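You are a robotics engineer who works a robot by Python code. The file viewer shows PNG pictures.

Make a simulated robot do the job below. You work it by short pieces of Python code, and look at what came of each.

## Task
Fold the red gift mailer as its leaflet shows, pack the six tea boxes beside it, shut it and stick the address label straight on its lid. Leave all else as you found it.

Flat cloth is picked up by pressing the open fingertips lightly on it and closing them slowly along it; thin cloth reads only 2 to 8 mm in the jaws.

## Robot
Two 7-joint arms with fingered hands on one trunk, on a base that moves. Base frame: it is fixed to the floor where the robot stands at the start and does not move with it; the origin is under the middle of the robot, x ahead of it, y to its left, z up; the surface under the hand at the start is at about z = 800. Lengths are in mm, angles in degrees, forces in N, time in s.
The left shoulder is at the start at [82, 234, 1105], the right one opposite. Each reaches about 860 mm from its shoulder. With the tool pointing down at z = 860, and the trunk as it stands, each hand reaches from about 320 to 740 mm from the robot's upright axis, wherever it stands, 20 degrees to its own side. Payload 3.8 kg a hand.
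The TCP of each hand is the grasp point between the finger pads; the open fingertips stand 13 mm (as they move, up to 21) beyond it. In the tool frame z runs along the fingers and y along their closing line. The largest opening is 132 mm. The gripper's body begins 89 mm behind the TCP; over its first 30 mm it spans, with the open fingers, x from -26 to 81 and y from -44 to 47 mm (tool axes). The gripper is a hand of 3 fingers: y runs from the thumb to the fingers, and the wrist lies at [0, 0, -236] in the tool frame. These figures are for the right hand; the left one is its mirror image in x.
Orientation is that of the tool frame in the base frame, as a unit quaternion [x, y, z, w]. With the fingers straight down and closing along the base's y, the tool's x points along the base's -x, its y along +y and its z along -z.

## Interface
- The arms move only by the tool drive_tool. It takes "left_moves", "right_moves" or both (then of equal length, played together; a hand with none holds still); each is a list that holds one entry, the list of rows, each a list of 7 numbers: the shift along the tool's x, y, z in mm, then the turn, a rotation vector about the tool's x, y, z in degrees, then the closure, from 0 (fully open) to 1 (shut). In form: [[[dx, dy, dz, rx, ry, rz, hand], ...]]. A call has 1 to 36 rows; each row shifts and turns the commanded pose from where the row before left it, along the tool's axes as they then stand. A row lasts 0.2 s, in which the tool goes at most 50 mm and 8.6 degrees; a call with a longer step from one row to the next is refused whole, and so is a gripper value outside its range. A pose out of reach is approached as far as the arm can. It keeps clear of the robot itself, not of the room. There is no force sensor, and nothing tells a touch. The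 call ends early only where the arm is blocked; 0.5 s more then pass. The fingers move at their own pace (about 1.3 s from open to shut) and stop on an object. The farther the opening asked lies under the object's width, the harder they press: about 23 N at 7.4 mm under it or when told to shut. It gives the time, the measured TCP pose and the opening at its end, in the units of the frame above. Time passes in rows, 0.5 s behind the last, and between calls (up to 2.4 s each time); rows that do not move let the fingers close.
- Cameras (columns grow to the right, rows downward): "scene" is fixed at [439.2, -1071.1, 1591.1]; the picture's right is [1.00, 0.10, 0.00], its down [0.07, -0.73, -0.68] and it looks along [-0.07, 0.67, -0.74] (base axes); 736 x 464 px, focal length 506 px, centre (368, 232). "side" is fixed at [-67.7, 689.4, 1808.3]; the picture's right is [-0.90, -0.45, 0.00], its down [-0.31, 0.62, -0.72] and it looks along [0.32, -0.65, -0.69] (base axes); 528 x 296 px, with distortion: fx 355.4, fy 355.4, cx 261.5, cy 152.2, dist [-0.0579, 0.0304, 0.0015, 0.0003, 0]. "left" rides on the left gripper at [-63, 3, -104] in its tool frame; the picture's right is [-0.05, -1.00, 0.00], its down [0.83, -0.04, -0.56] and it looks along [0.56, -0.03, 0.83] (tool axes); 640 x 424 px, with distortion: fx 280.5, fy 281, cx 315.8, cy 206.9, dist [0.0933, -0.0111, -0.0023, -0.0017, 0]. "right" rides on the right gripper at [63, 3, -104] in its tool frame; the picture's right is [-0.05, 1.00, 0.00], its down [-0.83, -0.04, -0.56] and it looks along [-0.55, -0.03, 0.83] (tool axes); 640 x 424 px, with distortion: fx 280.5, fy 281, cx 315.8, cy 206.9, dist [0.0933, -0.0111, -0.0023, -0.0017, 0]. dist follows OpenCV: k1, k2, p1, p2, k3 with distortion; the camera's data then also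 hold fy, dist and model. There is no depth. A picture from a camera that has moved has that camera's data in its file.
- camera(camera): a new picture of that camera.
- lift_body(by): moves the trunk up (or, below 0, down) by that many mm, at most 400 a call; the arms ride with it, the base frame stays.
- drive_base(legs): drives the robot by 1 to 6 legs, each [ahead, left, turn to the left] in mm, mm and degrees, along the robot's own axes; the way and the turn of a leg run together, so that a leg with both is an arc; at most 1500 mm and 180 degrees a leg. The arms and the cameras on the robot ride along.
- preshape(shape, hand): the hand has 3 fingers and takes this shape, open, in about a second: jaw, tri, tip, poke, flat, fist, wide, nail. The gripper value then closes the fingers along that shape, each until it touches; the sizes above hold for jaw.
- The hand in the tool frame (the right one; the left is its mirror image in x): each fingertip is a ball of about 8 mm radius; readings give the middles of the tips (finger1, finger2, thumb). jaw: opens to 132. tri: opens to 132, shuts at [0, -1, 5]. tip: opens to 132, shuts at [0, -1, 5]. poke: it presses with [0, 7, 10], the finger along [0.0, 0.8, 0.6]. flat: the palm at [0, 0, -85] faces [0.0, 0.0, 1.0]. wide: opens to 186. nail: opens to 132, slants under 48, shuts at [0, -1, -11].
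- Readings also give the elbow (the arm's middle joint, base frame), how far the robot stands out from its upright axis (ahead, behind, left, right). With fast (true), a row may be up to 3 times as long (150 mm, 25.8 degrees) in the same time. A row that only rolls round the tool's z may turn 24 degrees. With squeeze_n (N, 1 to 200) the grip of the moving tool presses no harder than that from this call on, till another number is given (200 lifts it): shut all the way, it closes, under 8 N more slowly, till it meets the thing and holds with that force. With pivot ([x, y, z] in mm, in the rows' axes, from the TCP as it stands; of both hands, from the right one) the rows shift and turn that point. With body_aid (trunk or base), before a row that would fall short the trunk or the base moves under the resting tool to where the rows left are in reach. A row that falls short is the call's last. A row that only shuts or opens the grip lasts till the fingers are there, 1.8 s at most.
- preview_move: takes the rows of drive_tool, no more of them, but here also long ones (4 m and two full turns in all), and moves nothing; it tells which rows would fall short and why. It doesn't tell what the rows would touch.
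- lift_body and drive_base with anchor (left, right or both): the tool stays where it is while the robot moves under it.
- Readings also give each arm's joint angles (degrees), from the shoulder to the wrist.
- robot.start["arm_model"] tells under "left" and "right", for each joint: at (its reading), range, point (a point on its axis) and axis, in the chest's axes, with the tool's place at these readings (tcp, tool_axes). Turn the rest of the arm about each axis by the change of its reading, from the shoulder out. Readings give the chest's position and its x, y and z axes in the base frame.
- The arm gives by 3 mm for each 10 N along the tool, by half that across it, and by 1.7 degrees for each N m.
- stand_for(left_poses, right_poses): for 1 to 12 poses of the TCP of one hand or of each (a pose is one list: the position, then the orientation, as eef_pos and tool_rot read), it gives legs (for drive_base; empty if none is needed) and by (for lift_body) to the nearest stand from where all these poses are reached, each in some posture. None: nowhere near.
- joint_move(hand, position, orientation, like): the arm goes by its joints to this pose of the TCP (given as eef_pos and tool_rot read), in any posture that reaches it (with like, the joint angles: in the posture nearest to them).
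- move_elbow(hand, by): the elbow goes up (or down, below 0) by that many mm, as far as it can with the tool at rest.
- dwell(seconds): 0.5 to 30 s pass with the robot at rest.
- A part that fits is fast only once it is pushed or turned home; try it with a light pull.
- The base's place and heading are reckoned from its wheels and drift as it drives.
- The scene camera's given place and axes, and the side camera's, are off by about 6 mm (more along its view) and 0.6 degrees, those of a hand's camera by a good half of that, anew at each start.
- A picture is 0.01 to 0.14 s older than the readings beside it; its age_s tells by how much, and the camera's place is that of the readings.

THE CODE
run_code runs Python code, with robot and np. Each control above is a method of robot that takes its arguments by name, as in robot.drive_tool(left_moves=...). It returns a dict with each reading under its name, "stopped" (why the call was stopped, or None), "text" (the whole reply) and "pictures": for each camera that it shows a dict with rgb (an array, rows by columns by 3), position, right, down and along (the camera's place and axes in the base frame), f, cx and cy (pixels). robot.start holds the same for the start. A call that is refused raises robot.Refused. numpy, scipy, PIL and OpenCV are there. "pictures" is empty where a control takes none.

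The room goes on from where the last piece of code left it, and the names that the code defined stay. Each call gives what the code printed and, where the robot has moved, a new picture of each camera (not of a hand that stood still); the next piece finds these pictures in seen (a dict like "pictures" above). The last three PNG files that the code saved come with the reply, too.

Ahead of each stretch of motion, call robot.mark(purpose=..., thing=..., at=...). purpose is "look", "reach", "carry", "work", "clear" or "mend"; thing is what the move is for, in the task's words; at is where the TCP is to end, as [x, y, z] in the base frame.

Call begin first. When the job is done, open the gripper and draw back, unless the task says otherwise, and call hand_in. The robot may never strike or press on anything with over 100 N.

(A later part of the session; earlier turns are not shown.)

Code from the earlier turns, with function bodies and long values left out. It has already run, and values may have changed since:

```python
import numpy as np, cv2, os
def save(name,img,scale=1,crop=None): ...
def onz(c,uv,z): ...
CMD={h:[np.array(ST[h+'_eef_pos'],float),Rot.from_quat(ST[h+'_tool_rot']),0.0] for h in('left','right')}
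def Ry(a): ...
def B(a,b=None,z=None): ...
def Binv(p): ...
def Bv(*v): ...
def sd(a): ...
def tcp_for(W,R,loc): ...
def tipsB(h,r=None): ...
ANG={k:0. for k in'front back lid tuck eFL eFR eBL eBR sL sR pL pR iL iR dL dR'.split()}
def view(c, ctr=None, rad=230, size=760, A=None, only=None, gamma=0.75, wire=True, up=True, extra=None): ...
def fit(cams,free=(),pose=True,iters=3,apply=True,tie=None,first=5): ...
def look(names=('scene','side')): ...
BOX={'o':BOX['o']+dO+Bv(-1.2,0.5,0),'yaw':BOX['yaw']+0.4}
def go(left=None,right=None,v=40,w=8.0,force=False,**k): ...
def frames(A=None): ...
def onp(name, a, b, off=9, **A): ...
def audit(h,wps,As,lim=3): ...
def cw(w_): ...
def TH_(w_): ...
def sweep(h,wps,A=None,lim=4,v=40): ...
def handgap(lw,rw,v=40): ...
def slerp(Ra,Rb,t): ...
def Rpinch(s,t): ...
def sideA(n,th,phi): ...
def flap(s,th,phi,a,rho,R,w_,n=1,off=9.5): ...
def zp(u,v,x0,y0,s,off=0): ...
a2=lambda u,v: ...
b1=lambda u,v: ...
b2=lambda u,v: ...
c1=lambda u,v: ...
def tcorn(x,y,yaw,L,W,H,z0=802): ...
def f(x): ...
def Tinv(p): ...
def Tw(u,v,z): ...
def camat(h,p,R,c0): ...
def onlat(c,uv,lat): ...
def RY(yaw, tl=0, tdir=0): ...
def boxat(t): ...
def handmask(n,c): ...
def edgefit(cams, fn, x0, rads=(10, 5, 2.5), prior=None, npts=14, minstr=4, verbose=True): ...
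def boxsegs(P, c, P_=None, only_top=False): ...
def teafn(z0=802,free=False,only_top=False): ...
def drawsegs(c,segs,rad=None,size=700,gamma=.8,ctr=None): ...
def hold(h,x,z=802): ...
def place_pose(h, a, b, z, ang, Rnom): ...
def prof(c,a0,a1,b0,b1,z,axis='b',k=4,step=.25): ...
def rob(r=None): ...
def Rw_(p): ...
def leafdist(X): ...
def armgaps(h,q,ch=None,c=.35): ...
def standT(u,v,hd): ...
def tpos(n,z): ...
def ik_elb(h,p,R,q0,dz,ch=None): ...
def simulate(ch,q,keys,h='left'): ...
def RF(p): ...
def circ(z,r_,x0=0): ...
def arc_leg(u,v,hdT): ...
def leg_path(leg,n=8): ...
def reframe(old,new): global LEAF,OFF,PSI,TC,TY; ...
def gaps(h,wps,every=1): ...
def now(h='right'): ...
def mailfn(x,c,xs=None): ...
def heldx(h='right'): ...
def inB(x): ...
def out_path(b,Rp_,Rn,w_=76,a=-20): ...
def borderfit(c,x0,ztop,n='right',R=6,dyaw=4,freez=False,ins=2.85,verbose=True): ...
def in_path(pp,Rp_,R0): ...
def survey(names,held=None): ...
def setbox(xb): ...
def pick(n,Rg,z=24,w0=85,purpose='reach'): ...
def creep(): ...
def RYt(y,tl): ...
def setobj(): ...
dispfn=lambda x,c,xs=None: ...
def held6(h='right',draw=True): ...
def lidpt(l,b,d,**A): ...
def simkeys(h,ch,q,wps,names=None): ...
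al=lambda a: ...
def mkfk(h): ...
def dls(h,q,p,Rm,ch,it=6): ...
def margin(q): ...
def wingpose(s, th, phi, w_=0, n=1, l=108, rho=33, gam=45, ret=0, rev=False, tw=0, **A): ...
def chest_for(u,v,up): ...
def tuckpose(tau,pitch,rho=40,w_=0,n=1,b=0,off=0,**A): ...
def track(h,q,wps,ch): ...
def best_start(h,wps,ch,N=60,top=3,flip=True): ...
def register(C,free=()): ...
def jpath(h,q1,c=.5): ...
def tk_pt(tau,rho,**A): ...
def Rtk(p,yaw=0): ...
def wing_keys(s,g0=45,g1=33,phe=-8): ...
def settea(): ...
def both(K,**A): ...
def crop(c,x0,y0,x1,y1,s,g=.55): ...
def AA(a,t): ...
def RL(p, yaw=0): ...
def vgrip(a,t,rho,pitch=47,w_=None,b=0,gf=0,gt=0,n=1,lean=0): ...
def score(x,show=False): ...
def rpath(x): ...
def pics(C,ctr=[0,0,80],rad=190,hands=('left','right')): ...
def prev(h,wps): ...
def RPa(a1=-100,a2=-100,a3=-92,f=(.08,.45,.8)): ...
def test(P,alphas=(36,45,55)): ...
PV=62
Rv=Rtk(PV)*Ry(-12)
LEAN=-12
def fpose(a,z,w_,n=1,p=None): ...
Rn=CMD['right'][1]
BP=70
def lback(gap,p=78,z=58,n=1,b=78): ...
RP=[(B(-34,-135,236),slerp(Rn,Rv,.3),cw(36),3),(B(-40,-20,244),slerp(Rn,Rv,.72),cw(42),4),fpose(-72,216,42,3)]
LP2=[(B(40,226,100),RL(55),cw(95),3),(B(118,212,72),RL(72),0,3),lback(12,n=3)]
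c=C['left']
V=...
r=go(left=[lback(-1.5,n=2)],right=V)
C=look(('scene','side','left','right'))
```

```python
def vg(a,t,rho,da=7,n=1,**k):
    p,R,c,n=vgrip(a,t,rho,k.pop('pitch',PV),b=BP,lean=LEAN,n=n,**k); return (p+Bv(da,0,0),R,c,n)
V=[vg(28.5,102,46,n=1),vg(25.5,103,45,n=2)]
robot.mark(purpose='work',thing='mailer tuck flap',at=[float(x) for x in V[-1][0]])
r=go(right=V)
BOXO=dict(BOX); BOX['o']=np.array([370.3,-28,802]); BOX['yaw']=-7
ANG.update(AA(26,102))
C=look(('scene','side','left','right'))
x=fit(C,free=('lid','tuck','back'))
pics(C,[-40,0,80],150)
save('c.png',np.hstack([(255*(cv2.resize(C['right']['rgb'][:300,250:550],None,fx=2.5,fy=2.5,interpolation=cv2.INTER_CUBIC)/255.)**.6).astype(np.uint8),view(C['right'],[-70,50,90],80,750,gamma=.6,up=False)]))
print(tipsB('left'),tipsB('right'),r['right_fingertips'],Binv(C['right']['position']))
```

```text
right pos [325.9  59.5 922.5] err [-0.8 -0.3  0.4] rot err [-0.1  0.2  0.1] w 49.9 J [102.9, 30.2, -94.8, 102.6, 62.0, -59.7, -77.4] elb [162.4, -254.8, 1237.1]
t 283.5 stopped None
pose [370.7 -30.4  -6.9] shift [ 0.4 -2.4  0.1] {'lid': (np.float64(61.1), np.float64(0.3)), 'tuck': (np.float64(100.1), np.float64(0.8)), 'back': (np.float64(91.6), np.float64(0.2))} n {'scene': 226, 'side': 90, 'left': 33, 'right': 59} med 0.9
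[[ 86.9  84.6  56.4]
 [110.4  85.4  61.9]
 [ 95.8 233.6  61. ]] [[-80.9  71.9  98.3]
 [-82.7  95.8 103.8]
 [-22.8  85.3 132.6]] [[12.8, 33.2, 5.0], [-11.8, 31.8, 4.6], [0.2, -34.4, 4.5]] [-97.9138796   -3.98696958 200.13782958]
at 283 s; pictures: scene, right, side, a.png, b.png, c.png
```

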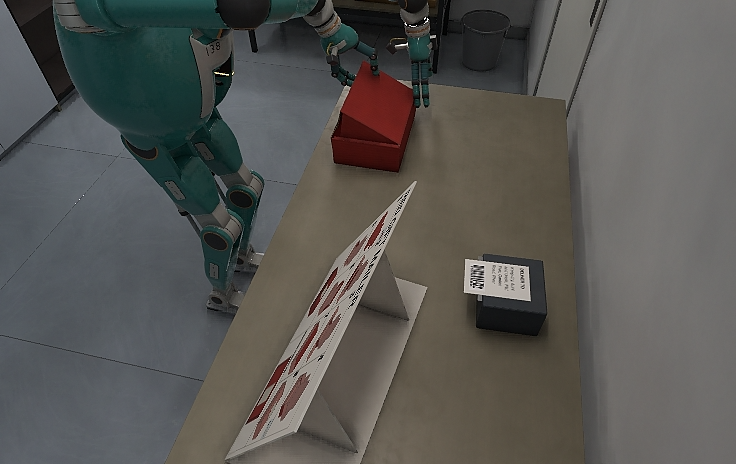

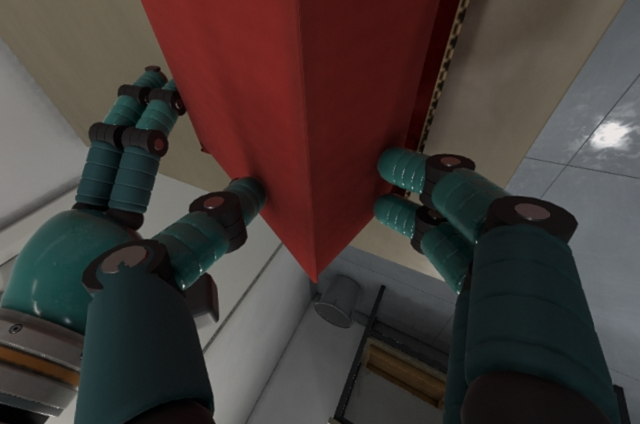

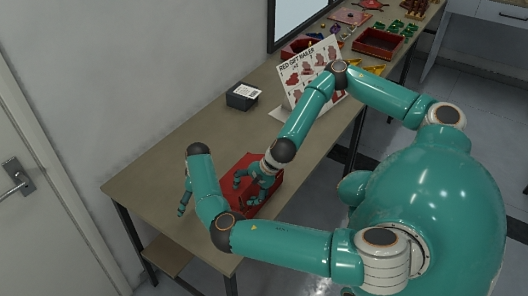

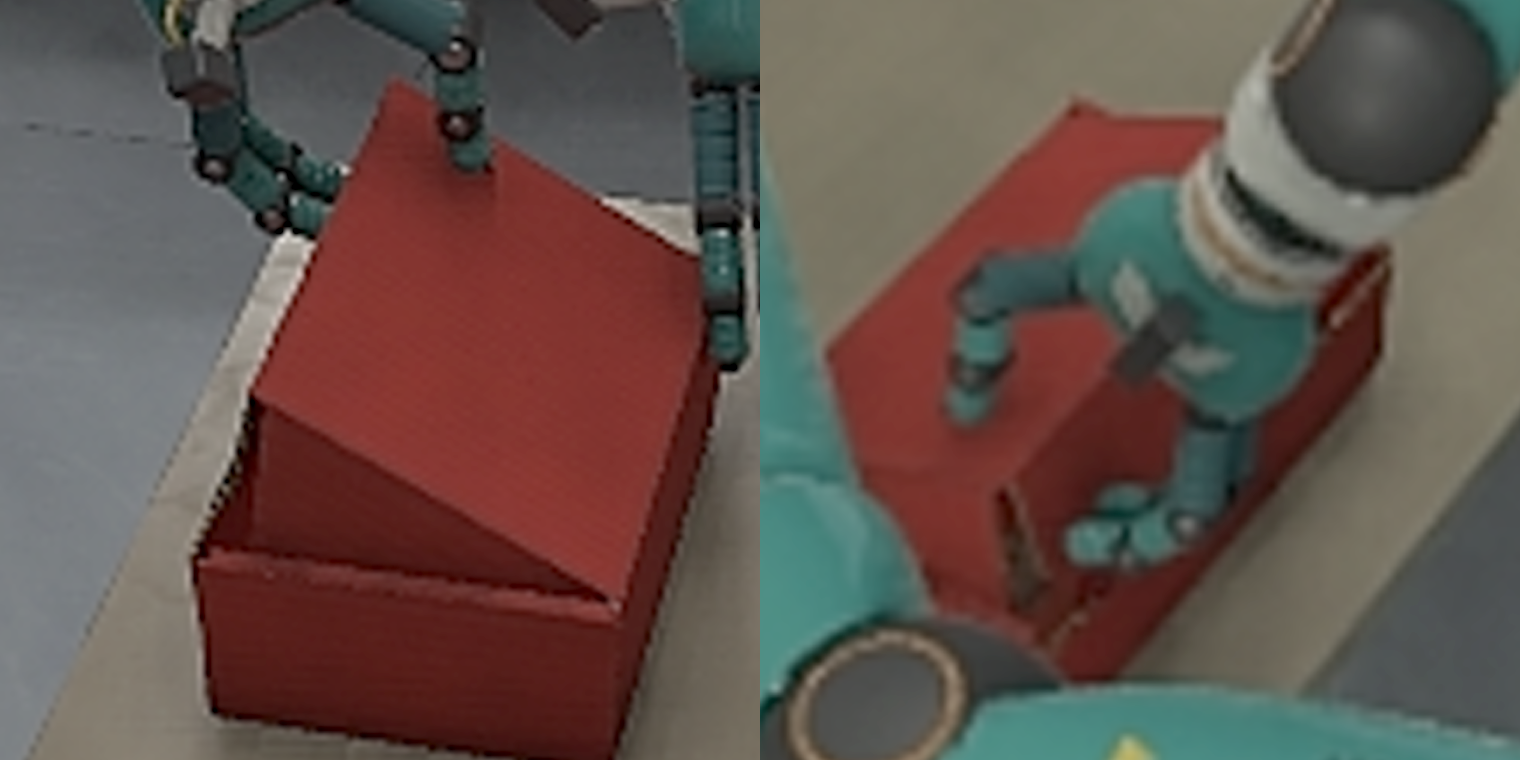

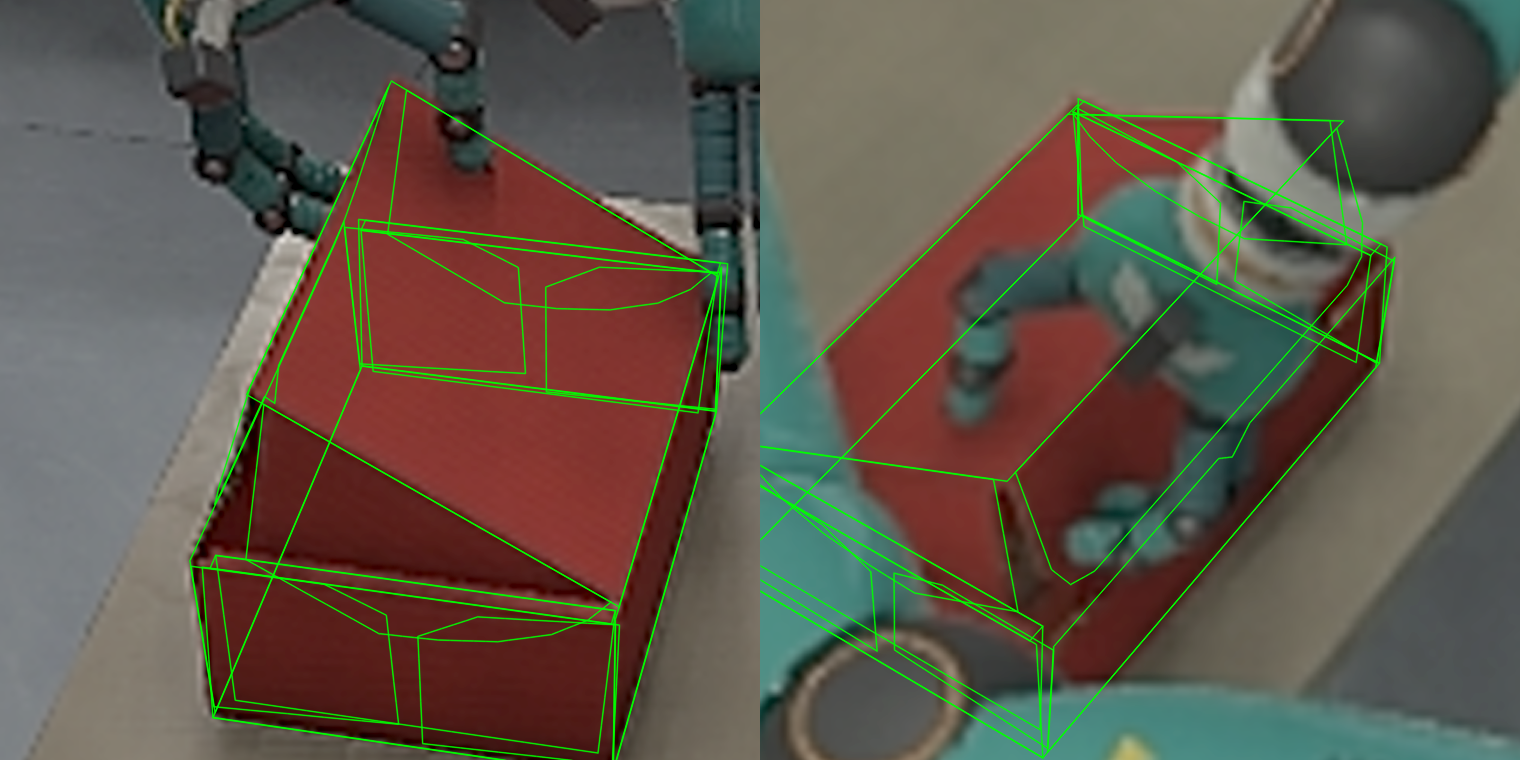

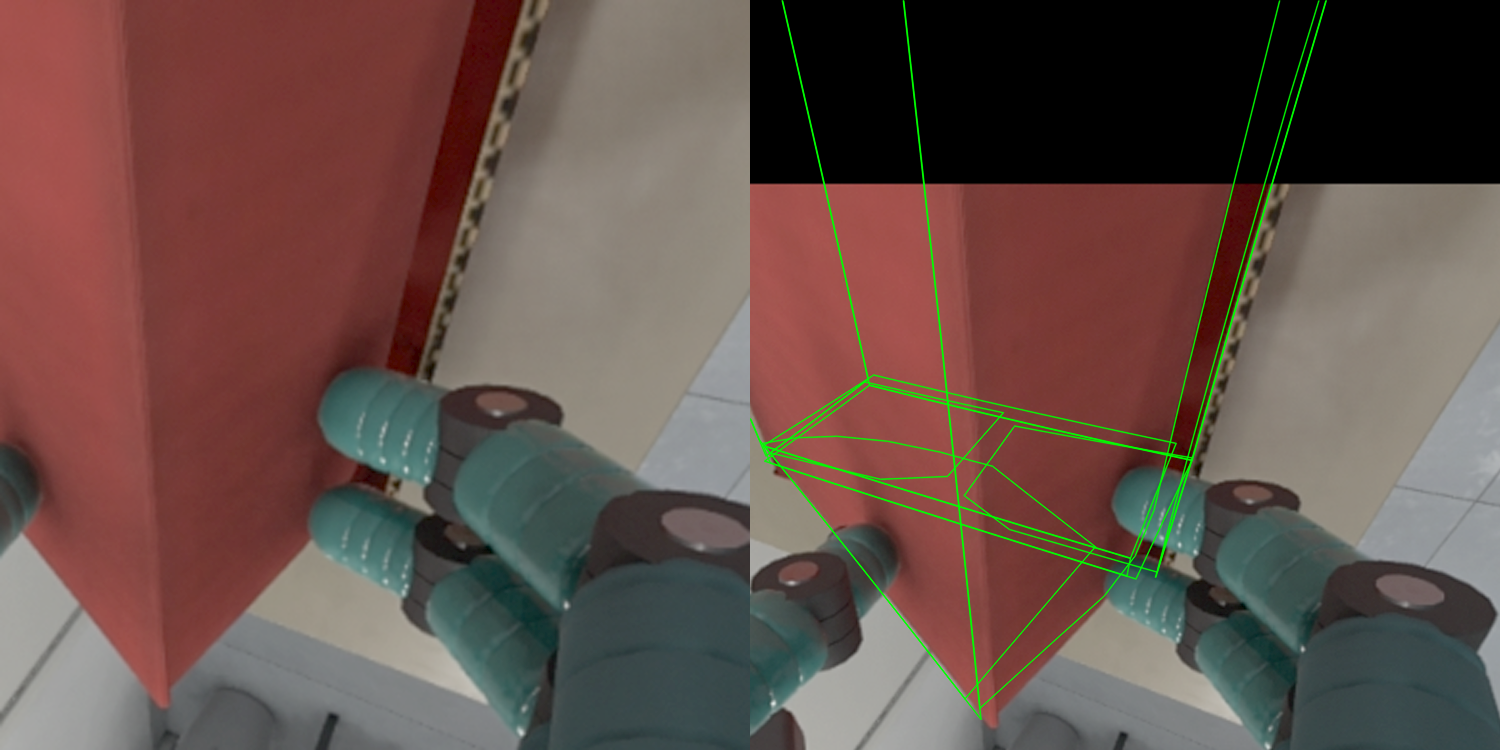

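```python
def tpose(a,z,D,p,n=1,b=85,lean=LEAN):
    R=Rtk(p)*Ry(lean); w_=D-17; return (B(a,b,z)-R.apply([0,-w_/2-9,4.2]),R,cw(w_),n)
def tipsof(w):
    w_=132*(1-w[2]); return Binv(w[1].apply([[12,w_/2+8,4.8],[-12,w_/2+8,4.8],[0,-w_/2-9,4.2]])+w[0]).round(1).tolist()
print(tipsof(CMD['right']))
V=[tpose(-24.5,121,65,62,1),tpose(-28,113.5,64,65,1),tpose(-33,100,78,71,2),tpose(-36,83,84,71,2),tpose(-36,74,84,71,2)]
for w in V: print(tipsof(w))
audit('right',V,[AA(21,100),AA(17,97),AA(10,92),AA(1,90),AA(-2,90)],lim=6)
print(handgap([tuple(CMD['left'])],V))
robot.mark(purpose='work',thing='mailer lid',at=[float(x) for x in V[-1][0]])
r=go(right=V)
ANG.update(AA(0,88))
C=look(('scene','side','left','right'))
x=fit(C,free=('lid','back'),apply=False)
pics(C,[0,0,60],170)
print(tipsB('left'),tipsB('right'),r['right_fingertips'])
```

```text
[[-80.1, 73.1, 98.3], [-82.9, 96.5, 102.7], [-22.7, 85.8, 132.4]]
[[-80.4, 73.4, 87.8], [-82.8, 96.9, 92.2], [-24.5, 85.0, 121.0]]
[[-84.7, 73.4, 83.7], [-86.8, 96.9, 88.2], [-28.0, 85.0, 113.5]]
[[-105.7, 73.4, 71.7], [-107.4, 96.9, 76.4], [-33.0, 85.0, 100.0]]
[[-114.4, 73.4, 52.7], [-116.0, 96.9, 57.5], [-36.0, 85.0, 83.0]]
[[-114.4, 73.4, 43.7], [-116.0, 96.9, 48.5], [-36.0, 85.0, 74.0]]
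{'back': 90, 'lid': 69, 'tuck': 100} {'front': 'f1tip 6', 'lid': 'thtip -3', 'tuck': 'f1tip -3'}
{'back': 90, 'lid': 73, 'tuck': 97} {'front': 'f1tip 1', 'lid': 'thtip -4', 'tuck': 'f1tip -1'}
{'back': 90, 'lid': 80, 'tuck': 92} {'lid': 'thtip -4'}
{'back': 90, 'lid': 89, 'tuck': 90} {'lid': 'thtip -3'}
{'back': 90, 'lid': 92, 'tuck': 90} {'lid': 'thtip -6'}
[51. 54. 57. 60. 64. 67. 69. 70.]
right pos [304.4  63.4 887.3] err [ 0.5  1.  21.3] rot err [-0.1 -0.4  0.3] w 63.5 J [100.1, 28.1, -95.5, 98.6, 69.5, -57.2, -81.4] elb [163.6, -245.9, 1218.5]
t 285.5 stopped None
pose [370.9 -30.   -6.9] shift [0.2 0.4 0. ] {'lid': (np.float64(90.0), np.float64(100.0)), 'back': (np.float64(89.4), np.float64(0.3))} n {'scene': 209, 'side': 45, 'left': 29, 'right': 80} med 1.41
[[ 85.1  84.9  57.3]
 [108.3  85.   61.7]
 [ 92.6 233.1  60.4]] [[ -95.4   72.7   78.9]
 [-115.4   97.7   69. ]
 [ -33.    85.3   96.7]] [[12.1, 19.4, -2.6], [-11.9, 41.5, 5.2], [0.9, -45.4, 3.8]]
at 285 s; pictures: scene, right, side, a.png, b.png, c.png
```

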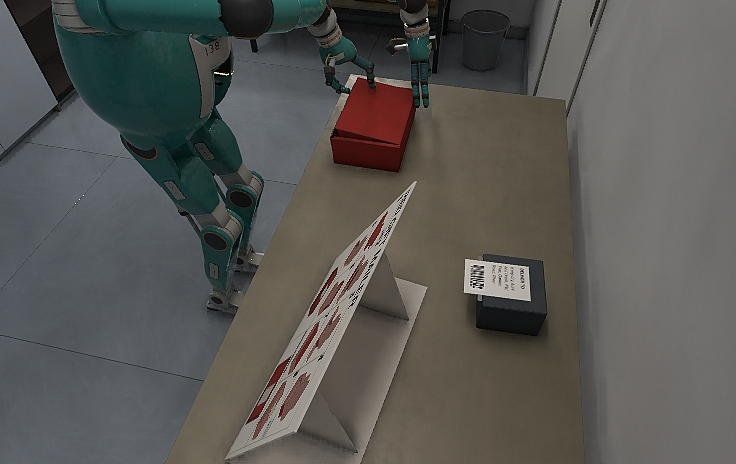

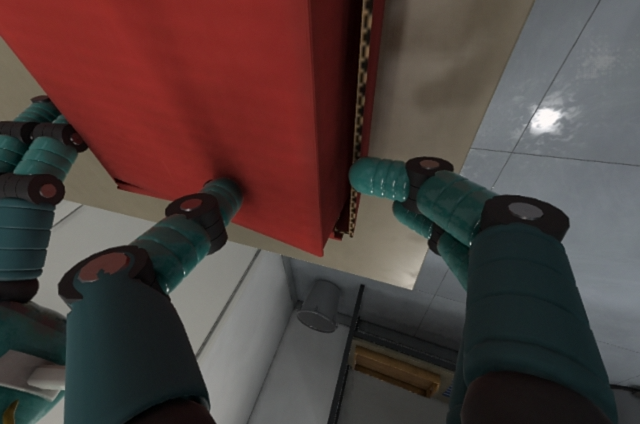

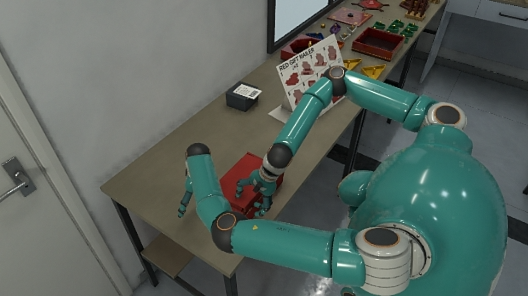

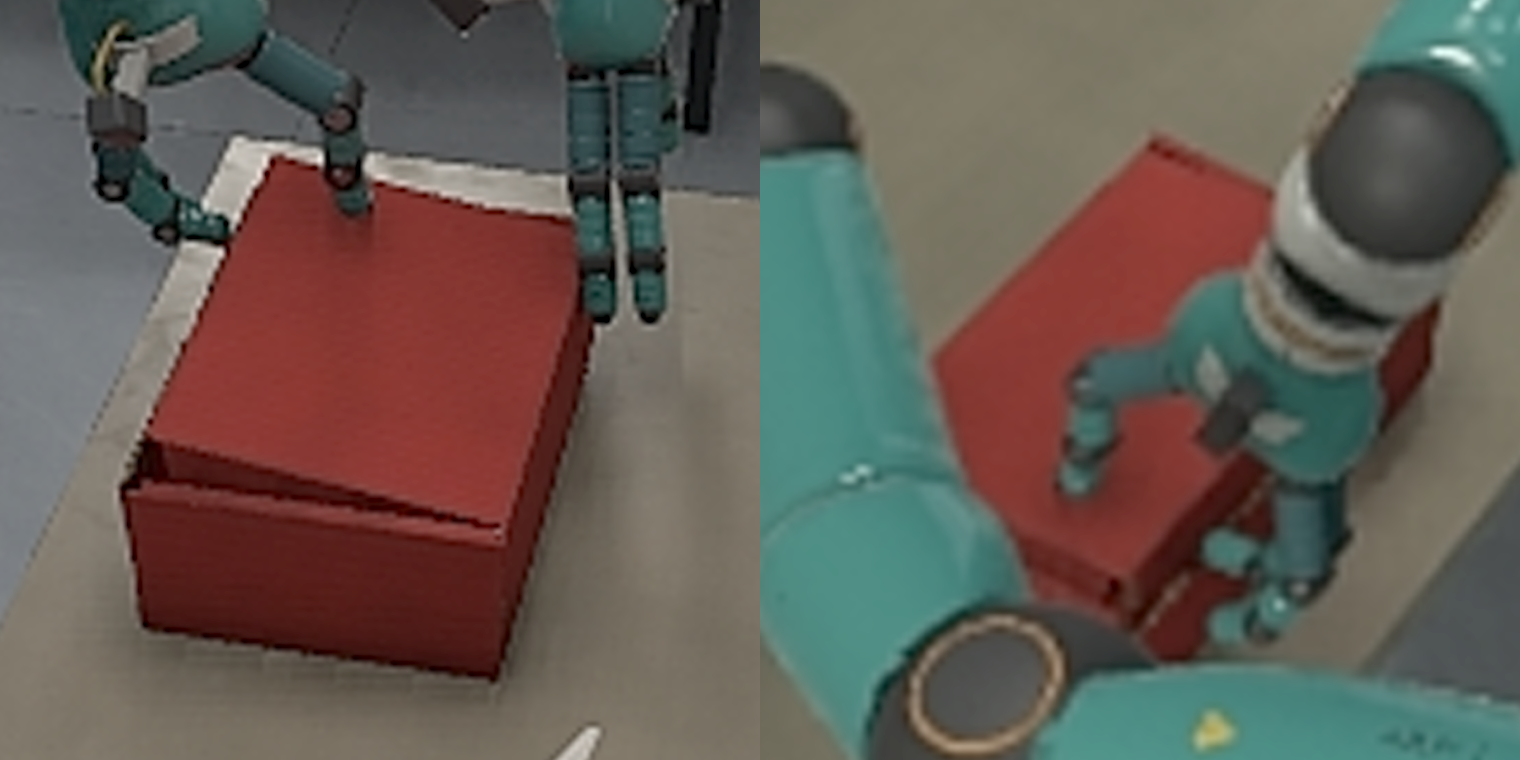

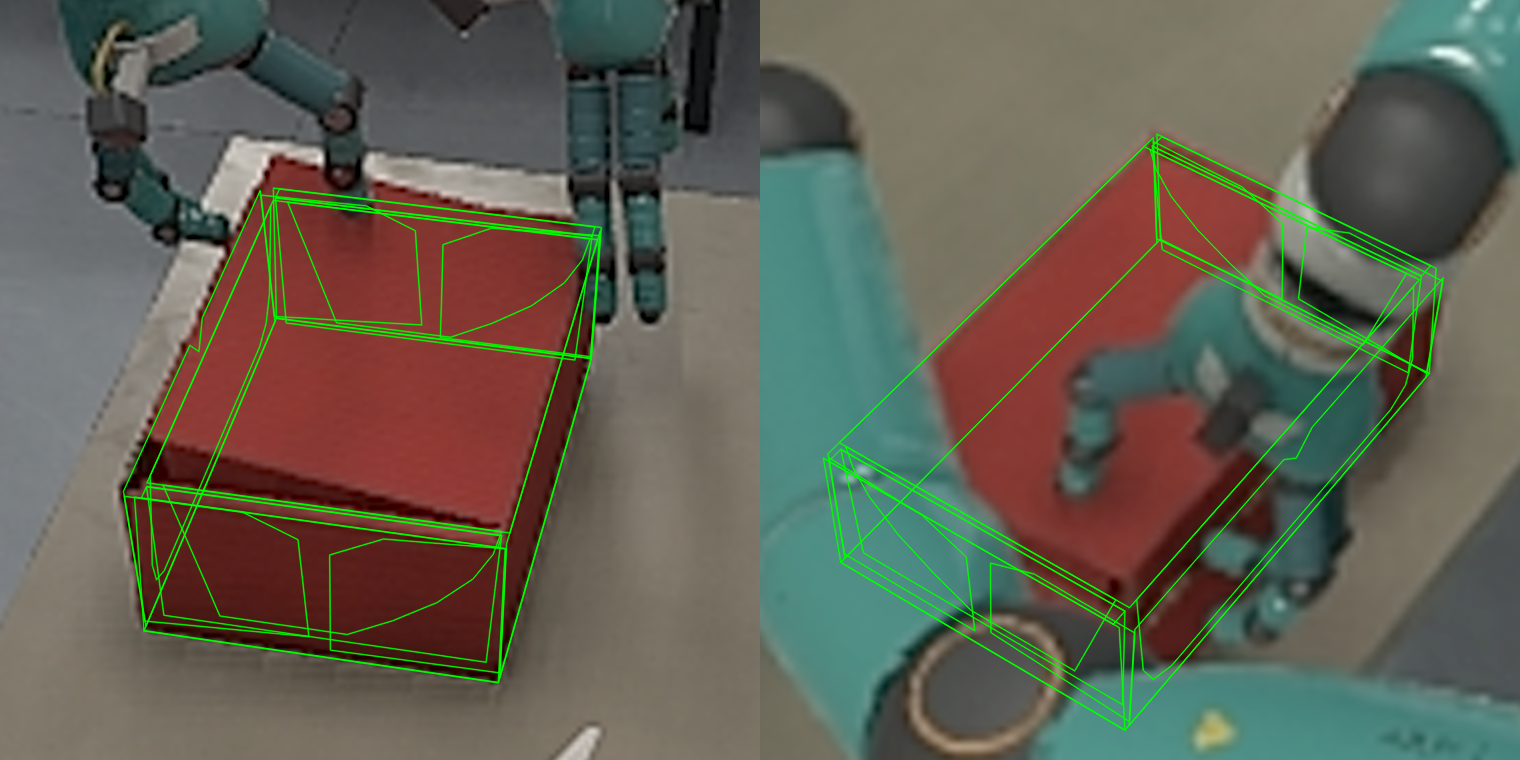

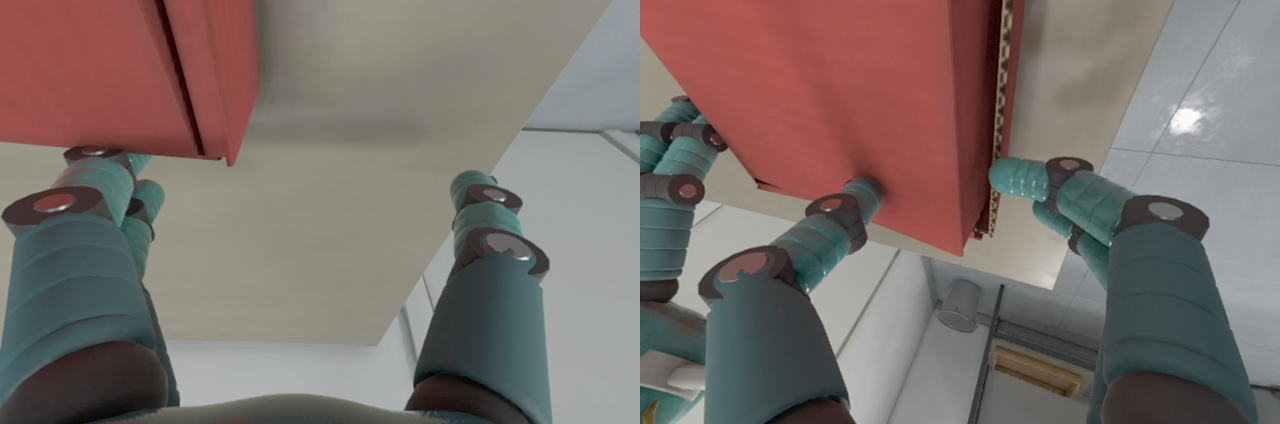

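```python
V=[tpose(-34,99,84,74,1),tpose(-34,99,104,76,2)]
for w in V: print(tipsof(w))
robot.mark(purpose='mend',thing='finger caught on the mailer front wall',at=[float(x) for x in V[-1][0]])
r=go(right=V)
ANG.update(AA(9,88))
C=look(('scene','side','left','right'))
x=fit(C,free=('lid','back','front'),apply=False)
pics(C,[0,0,60],170)
print(tipsB('left'),tipsB('right'),r['right_fingertips'])
```

```text
[[-113.9, 73.4, 72.9], [-115.3, 96.9, 77.7], [-34.0, 85.0, 99.0]]
[[-134.2, 73.4, 70.8], [-135.4, 96.9, 75.7], [-34.0, 85.0, 99.0]]
right pos [293.8  63.5 891.9] err [-1.7  0.1 -0.4] rot err [ 0.2 -0.  -0.1] w 89.4 J [100.1, 29.2, -93.6, 98.0, 76.9, -57.9, -85.7] elb [165.4, -251.1, 1220.7]
t 287.2 stopped None
pose [363.8 -30.2  -6.7] shift [-6.9  0.2  0.2] {'lid': (np.float64(80.6), np.float64(0.5)), 'back': (np.float64(91.9), np.float64(0.4)), 'front': (np.float64(83.2), np.float64(0.3))} n {'scene': 266, 'side': 68, 'left': 31, 'right': 63} med 0.84
[[ 86.   83.2  60.4]
 [109.1  85.2  64.7]
 [ 95.2 233.5  63.5]] [[-136.8   73.6   70.2]
 [-137.5   97.4   74.9]
 [ -34.9   84.8   97.2]] [[11.8, 52.4, 4.9], [-12.5, 52.0, 5.3], [0.3, -53.0, 5.7]]
at 287 s; pictures: scene, right, left, side, a.png, b.png, c.png
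```

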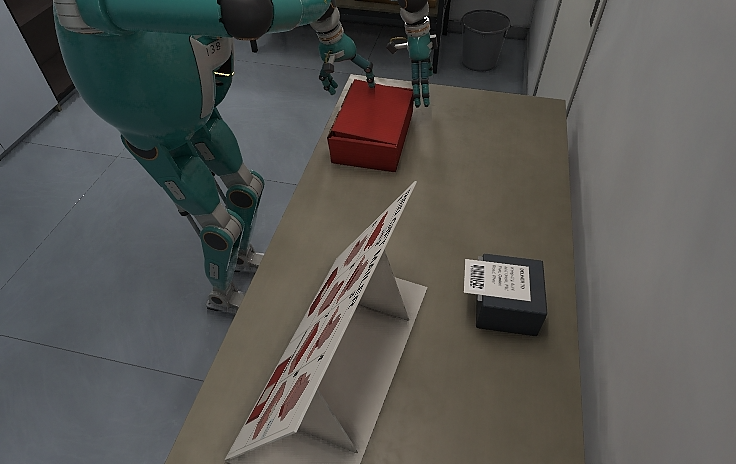

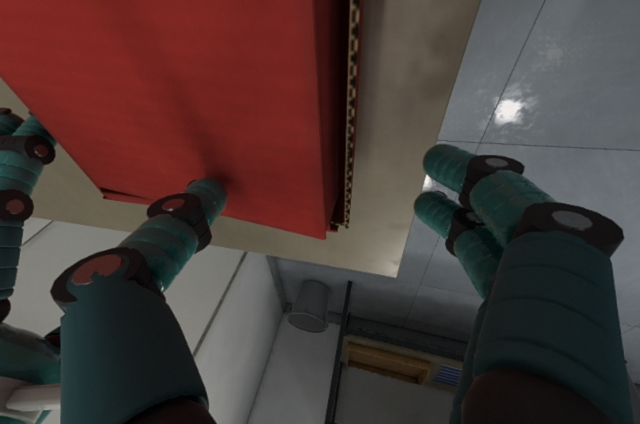

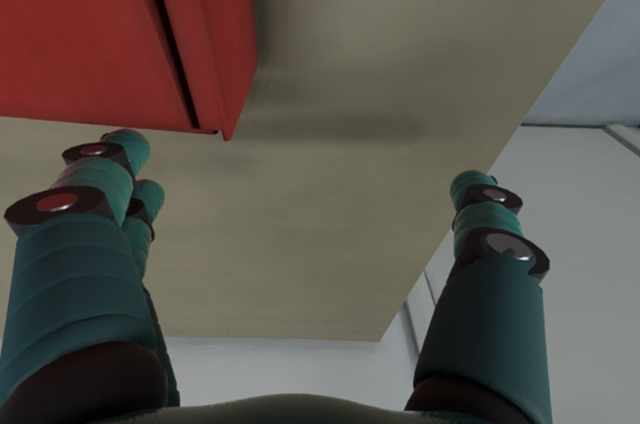

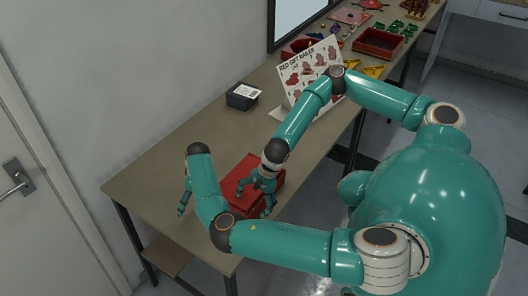

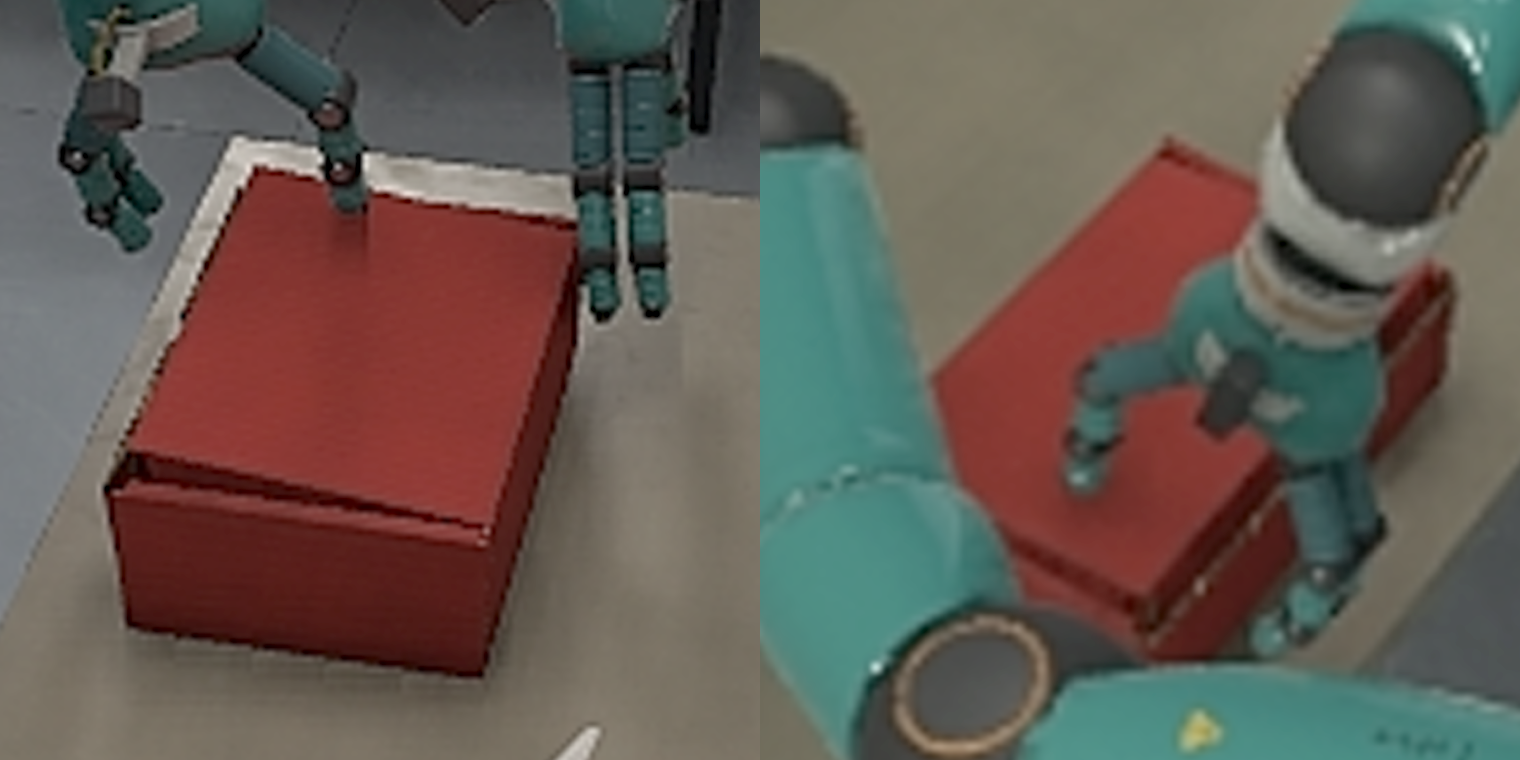

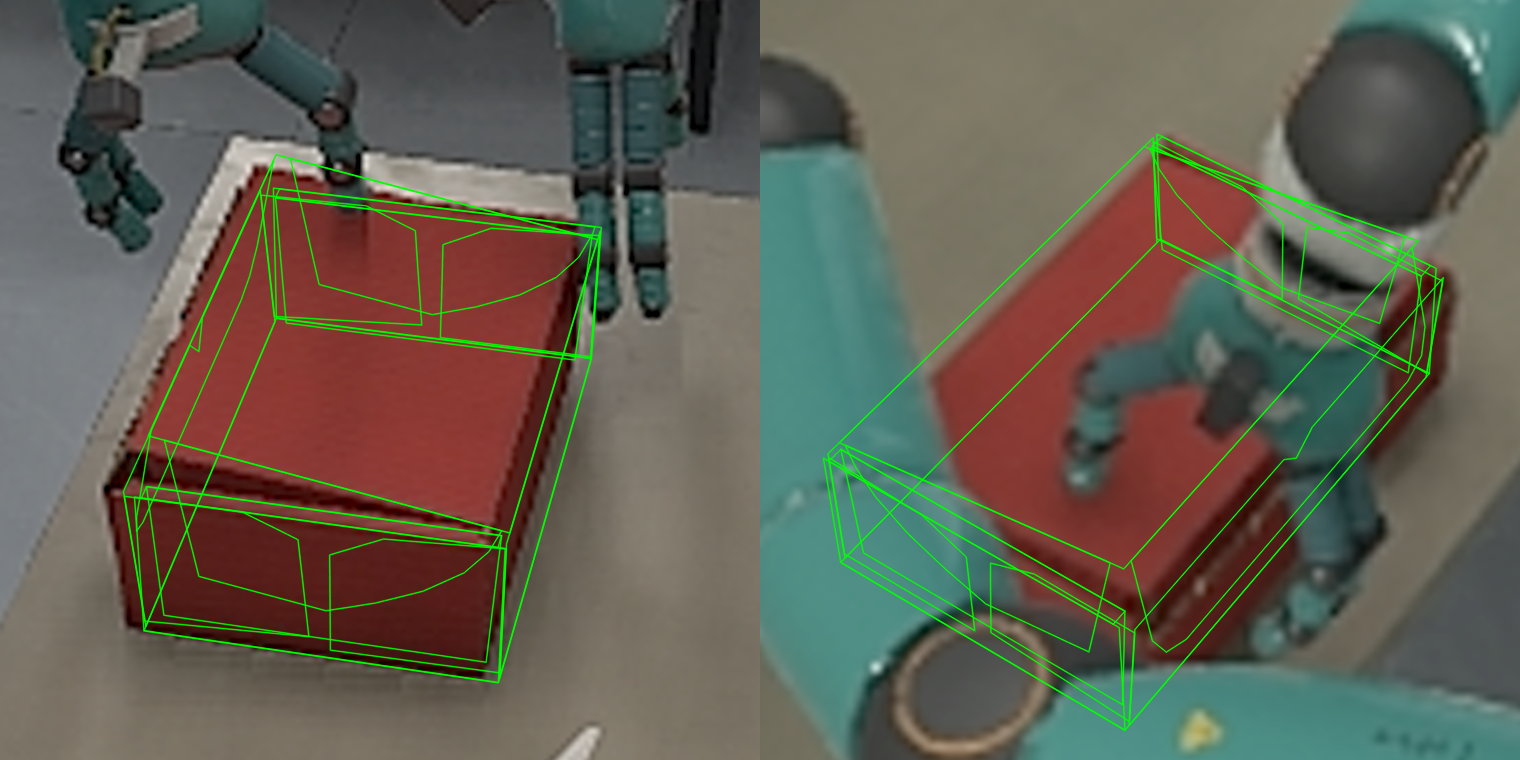

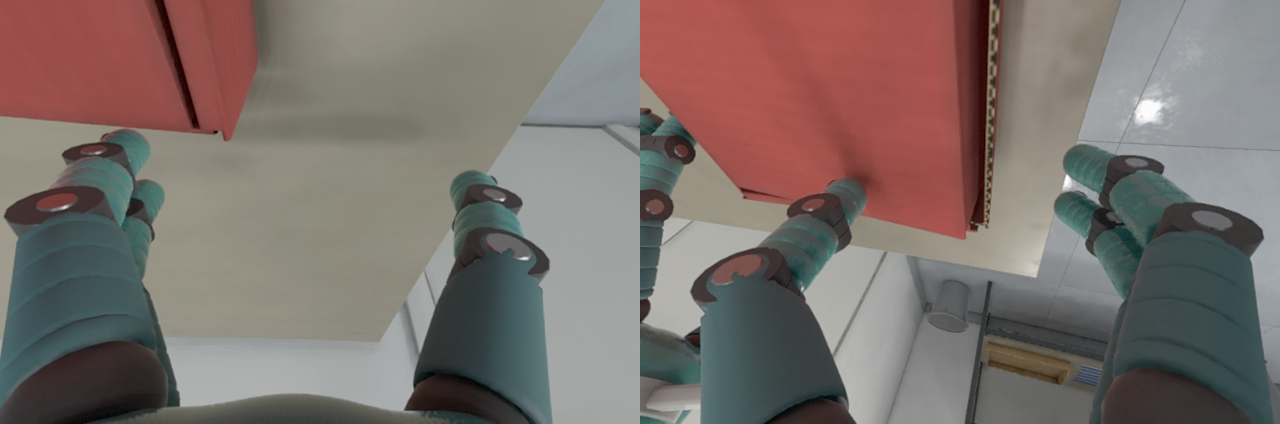

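```python
V=[tpose(-35,84,104,76,2),tpose(-35,77,104,76,2)]
robot.mark(purpose='work',thing='mailer lid',at=[float(x) for x in V[-1][0]])
r=go(right=V)
BOX['o']=np.array([363.8,-30.2,802]); BOX['yaw']=-6.7
ANG.update(AA(-1,88)); ANG['front']=83.5
C=look(('scene','side','left','right'))
x=fit(C,free=('back','front'),apply=False)
pics(C,[0,0,60],170)
print(tipsB('left'),tipsB('right'),r['right_fingertips'])
```

```text
right pos [294.1  63.4 871.5] err [-0.4 -0.1  1.2] rot err [-0.  -0.5  0. ] w 87.9 J [98.2, 27.9, -94.8, 97.2, 73.8, -56.7, -84.4] elb [165.1, -247.1, 1208.5]
t 288.3 stopped None
pose [364.5 -27.6  -6.6] shift [0.7 2.6 0.1] {'back': (np.float64(91.2), np.float64(0.5)), 'front': (np.float64(83.5), np.float64(0.4))} n {'scene': 210, 'side': 43, 'left': 20, 'right': 87} med 1.27
[[ 92.2  82.8  58.5]
 [115.4  84.7  62.8]
 [102.  233.   61.6]] [[-129.1   74.5   49.4]
 [-129.8   98.3   54. ]
 [ -27.9   85.3   78.5]] [[11.8, 52.4, 4.9], [-12.5, 52.0, 5.3], [0.3, -52.8, 4.4]]
at 288 s; pictures: scene, right, side, a.png, b.png, c.png
```

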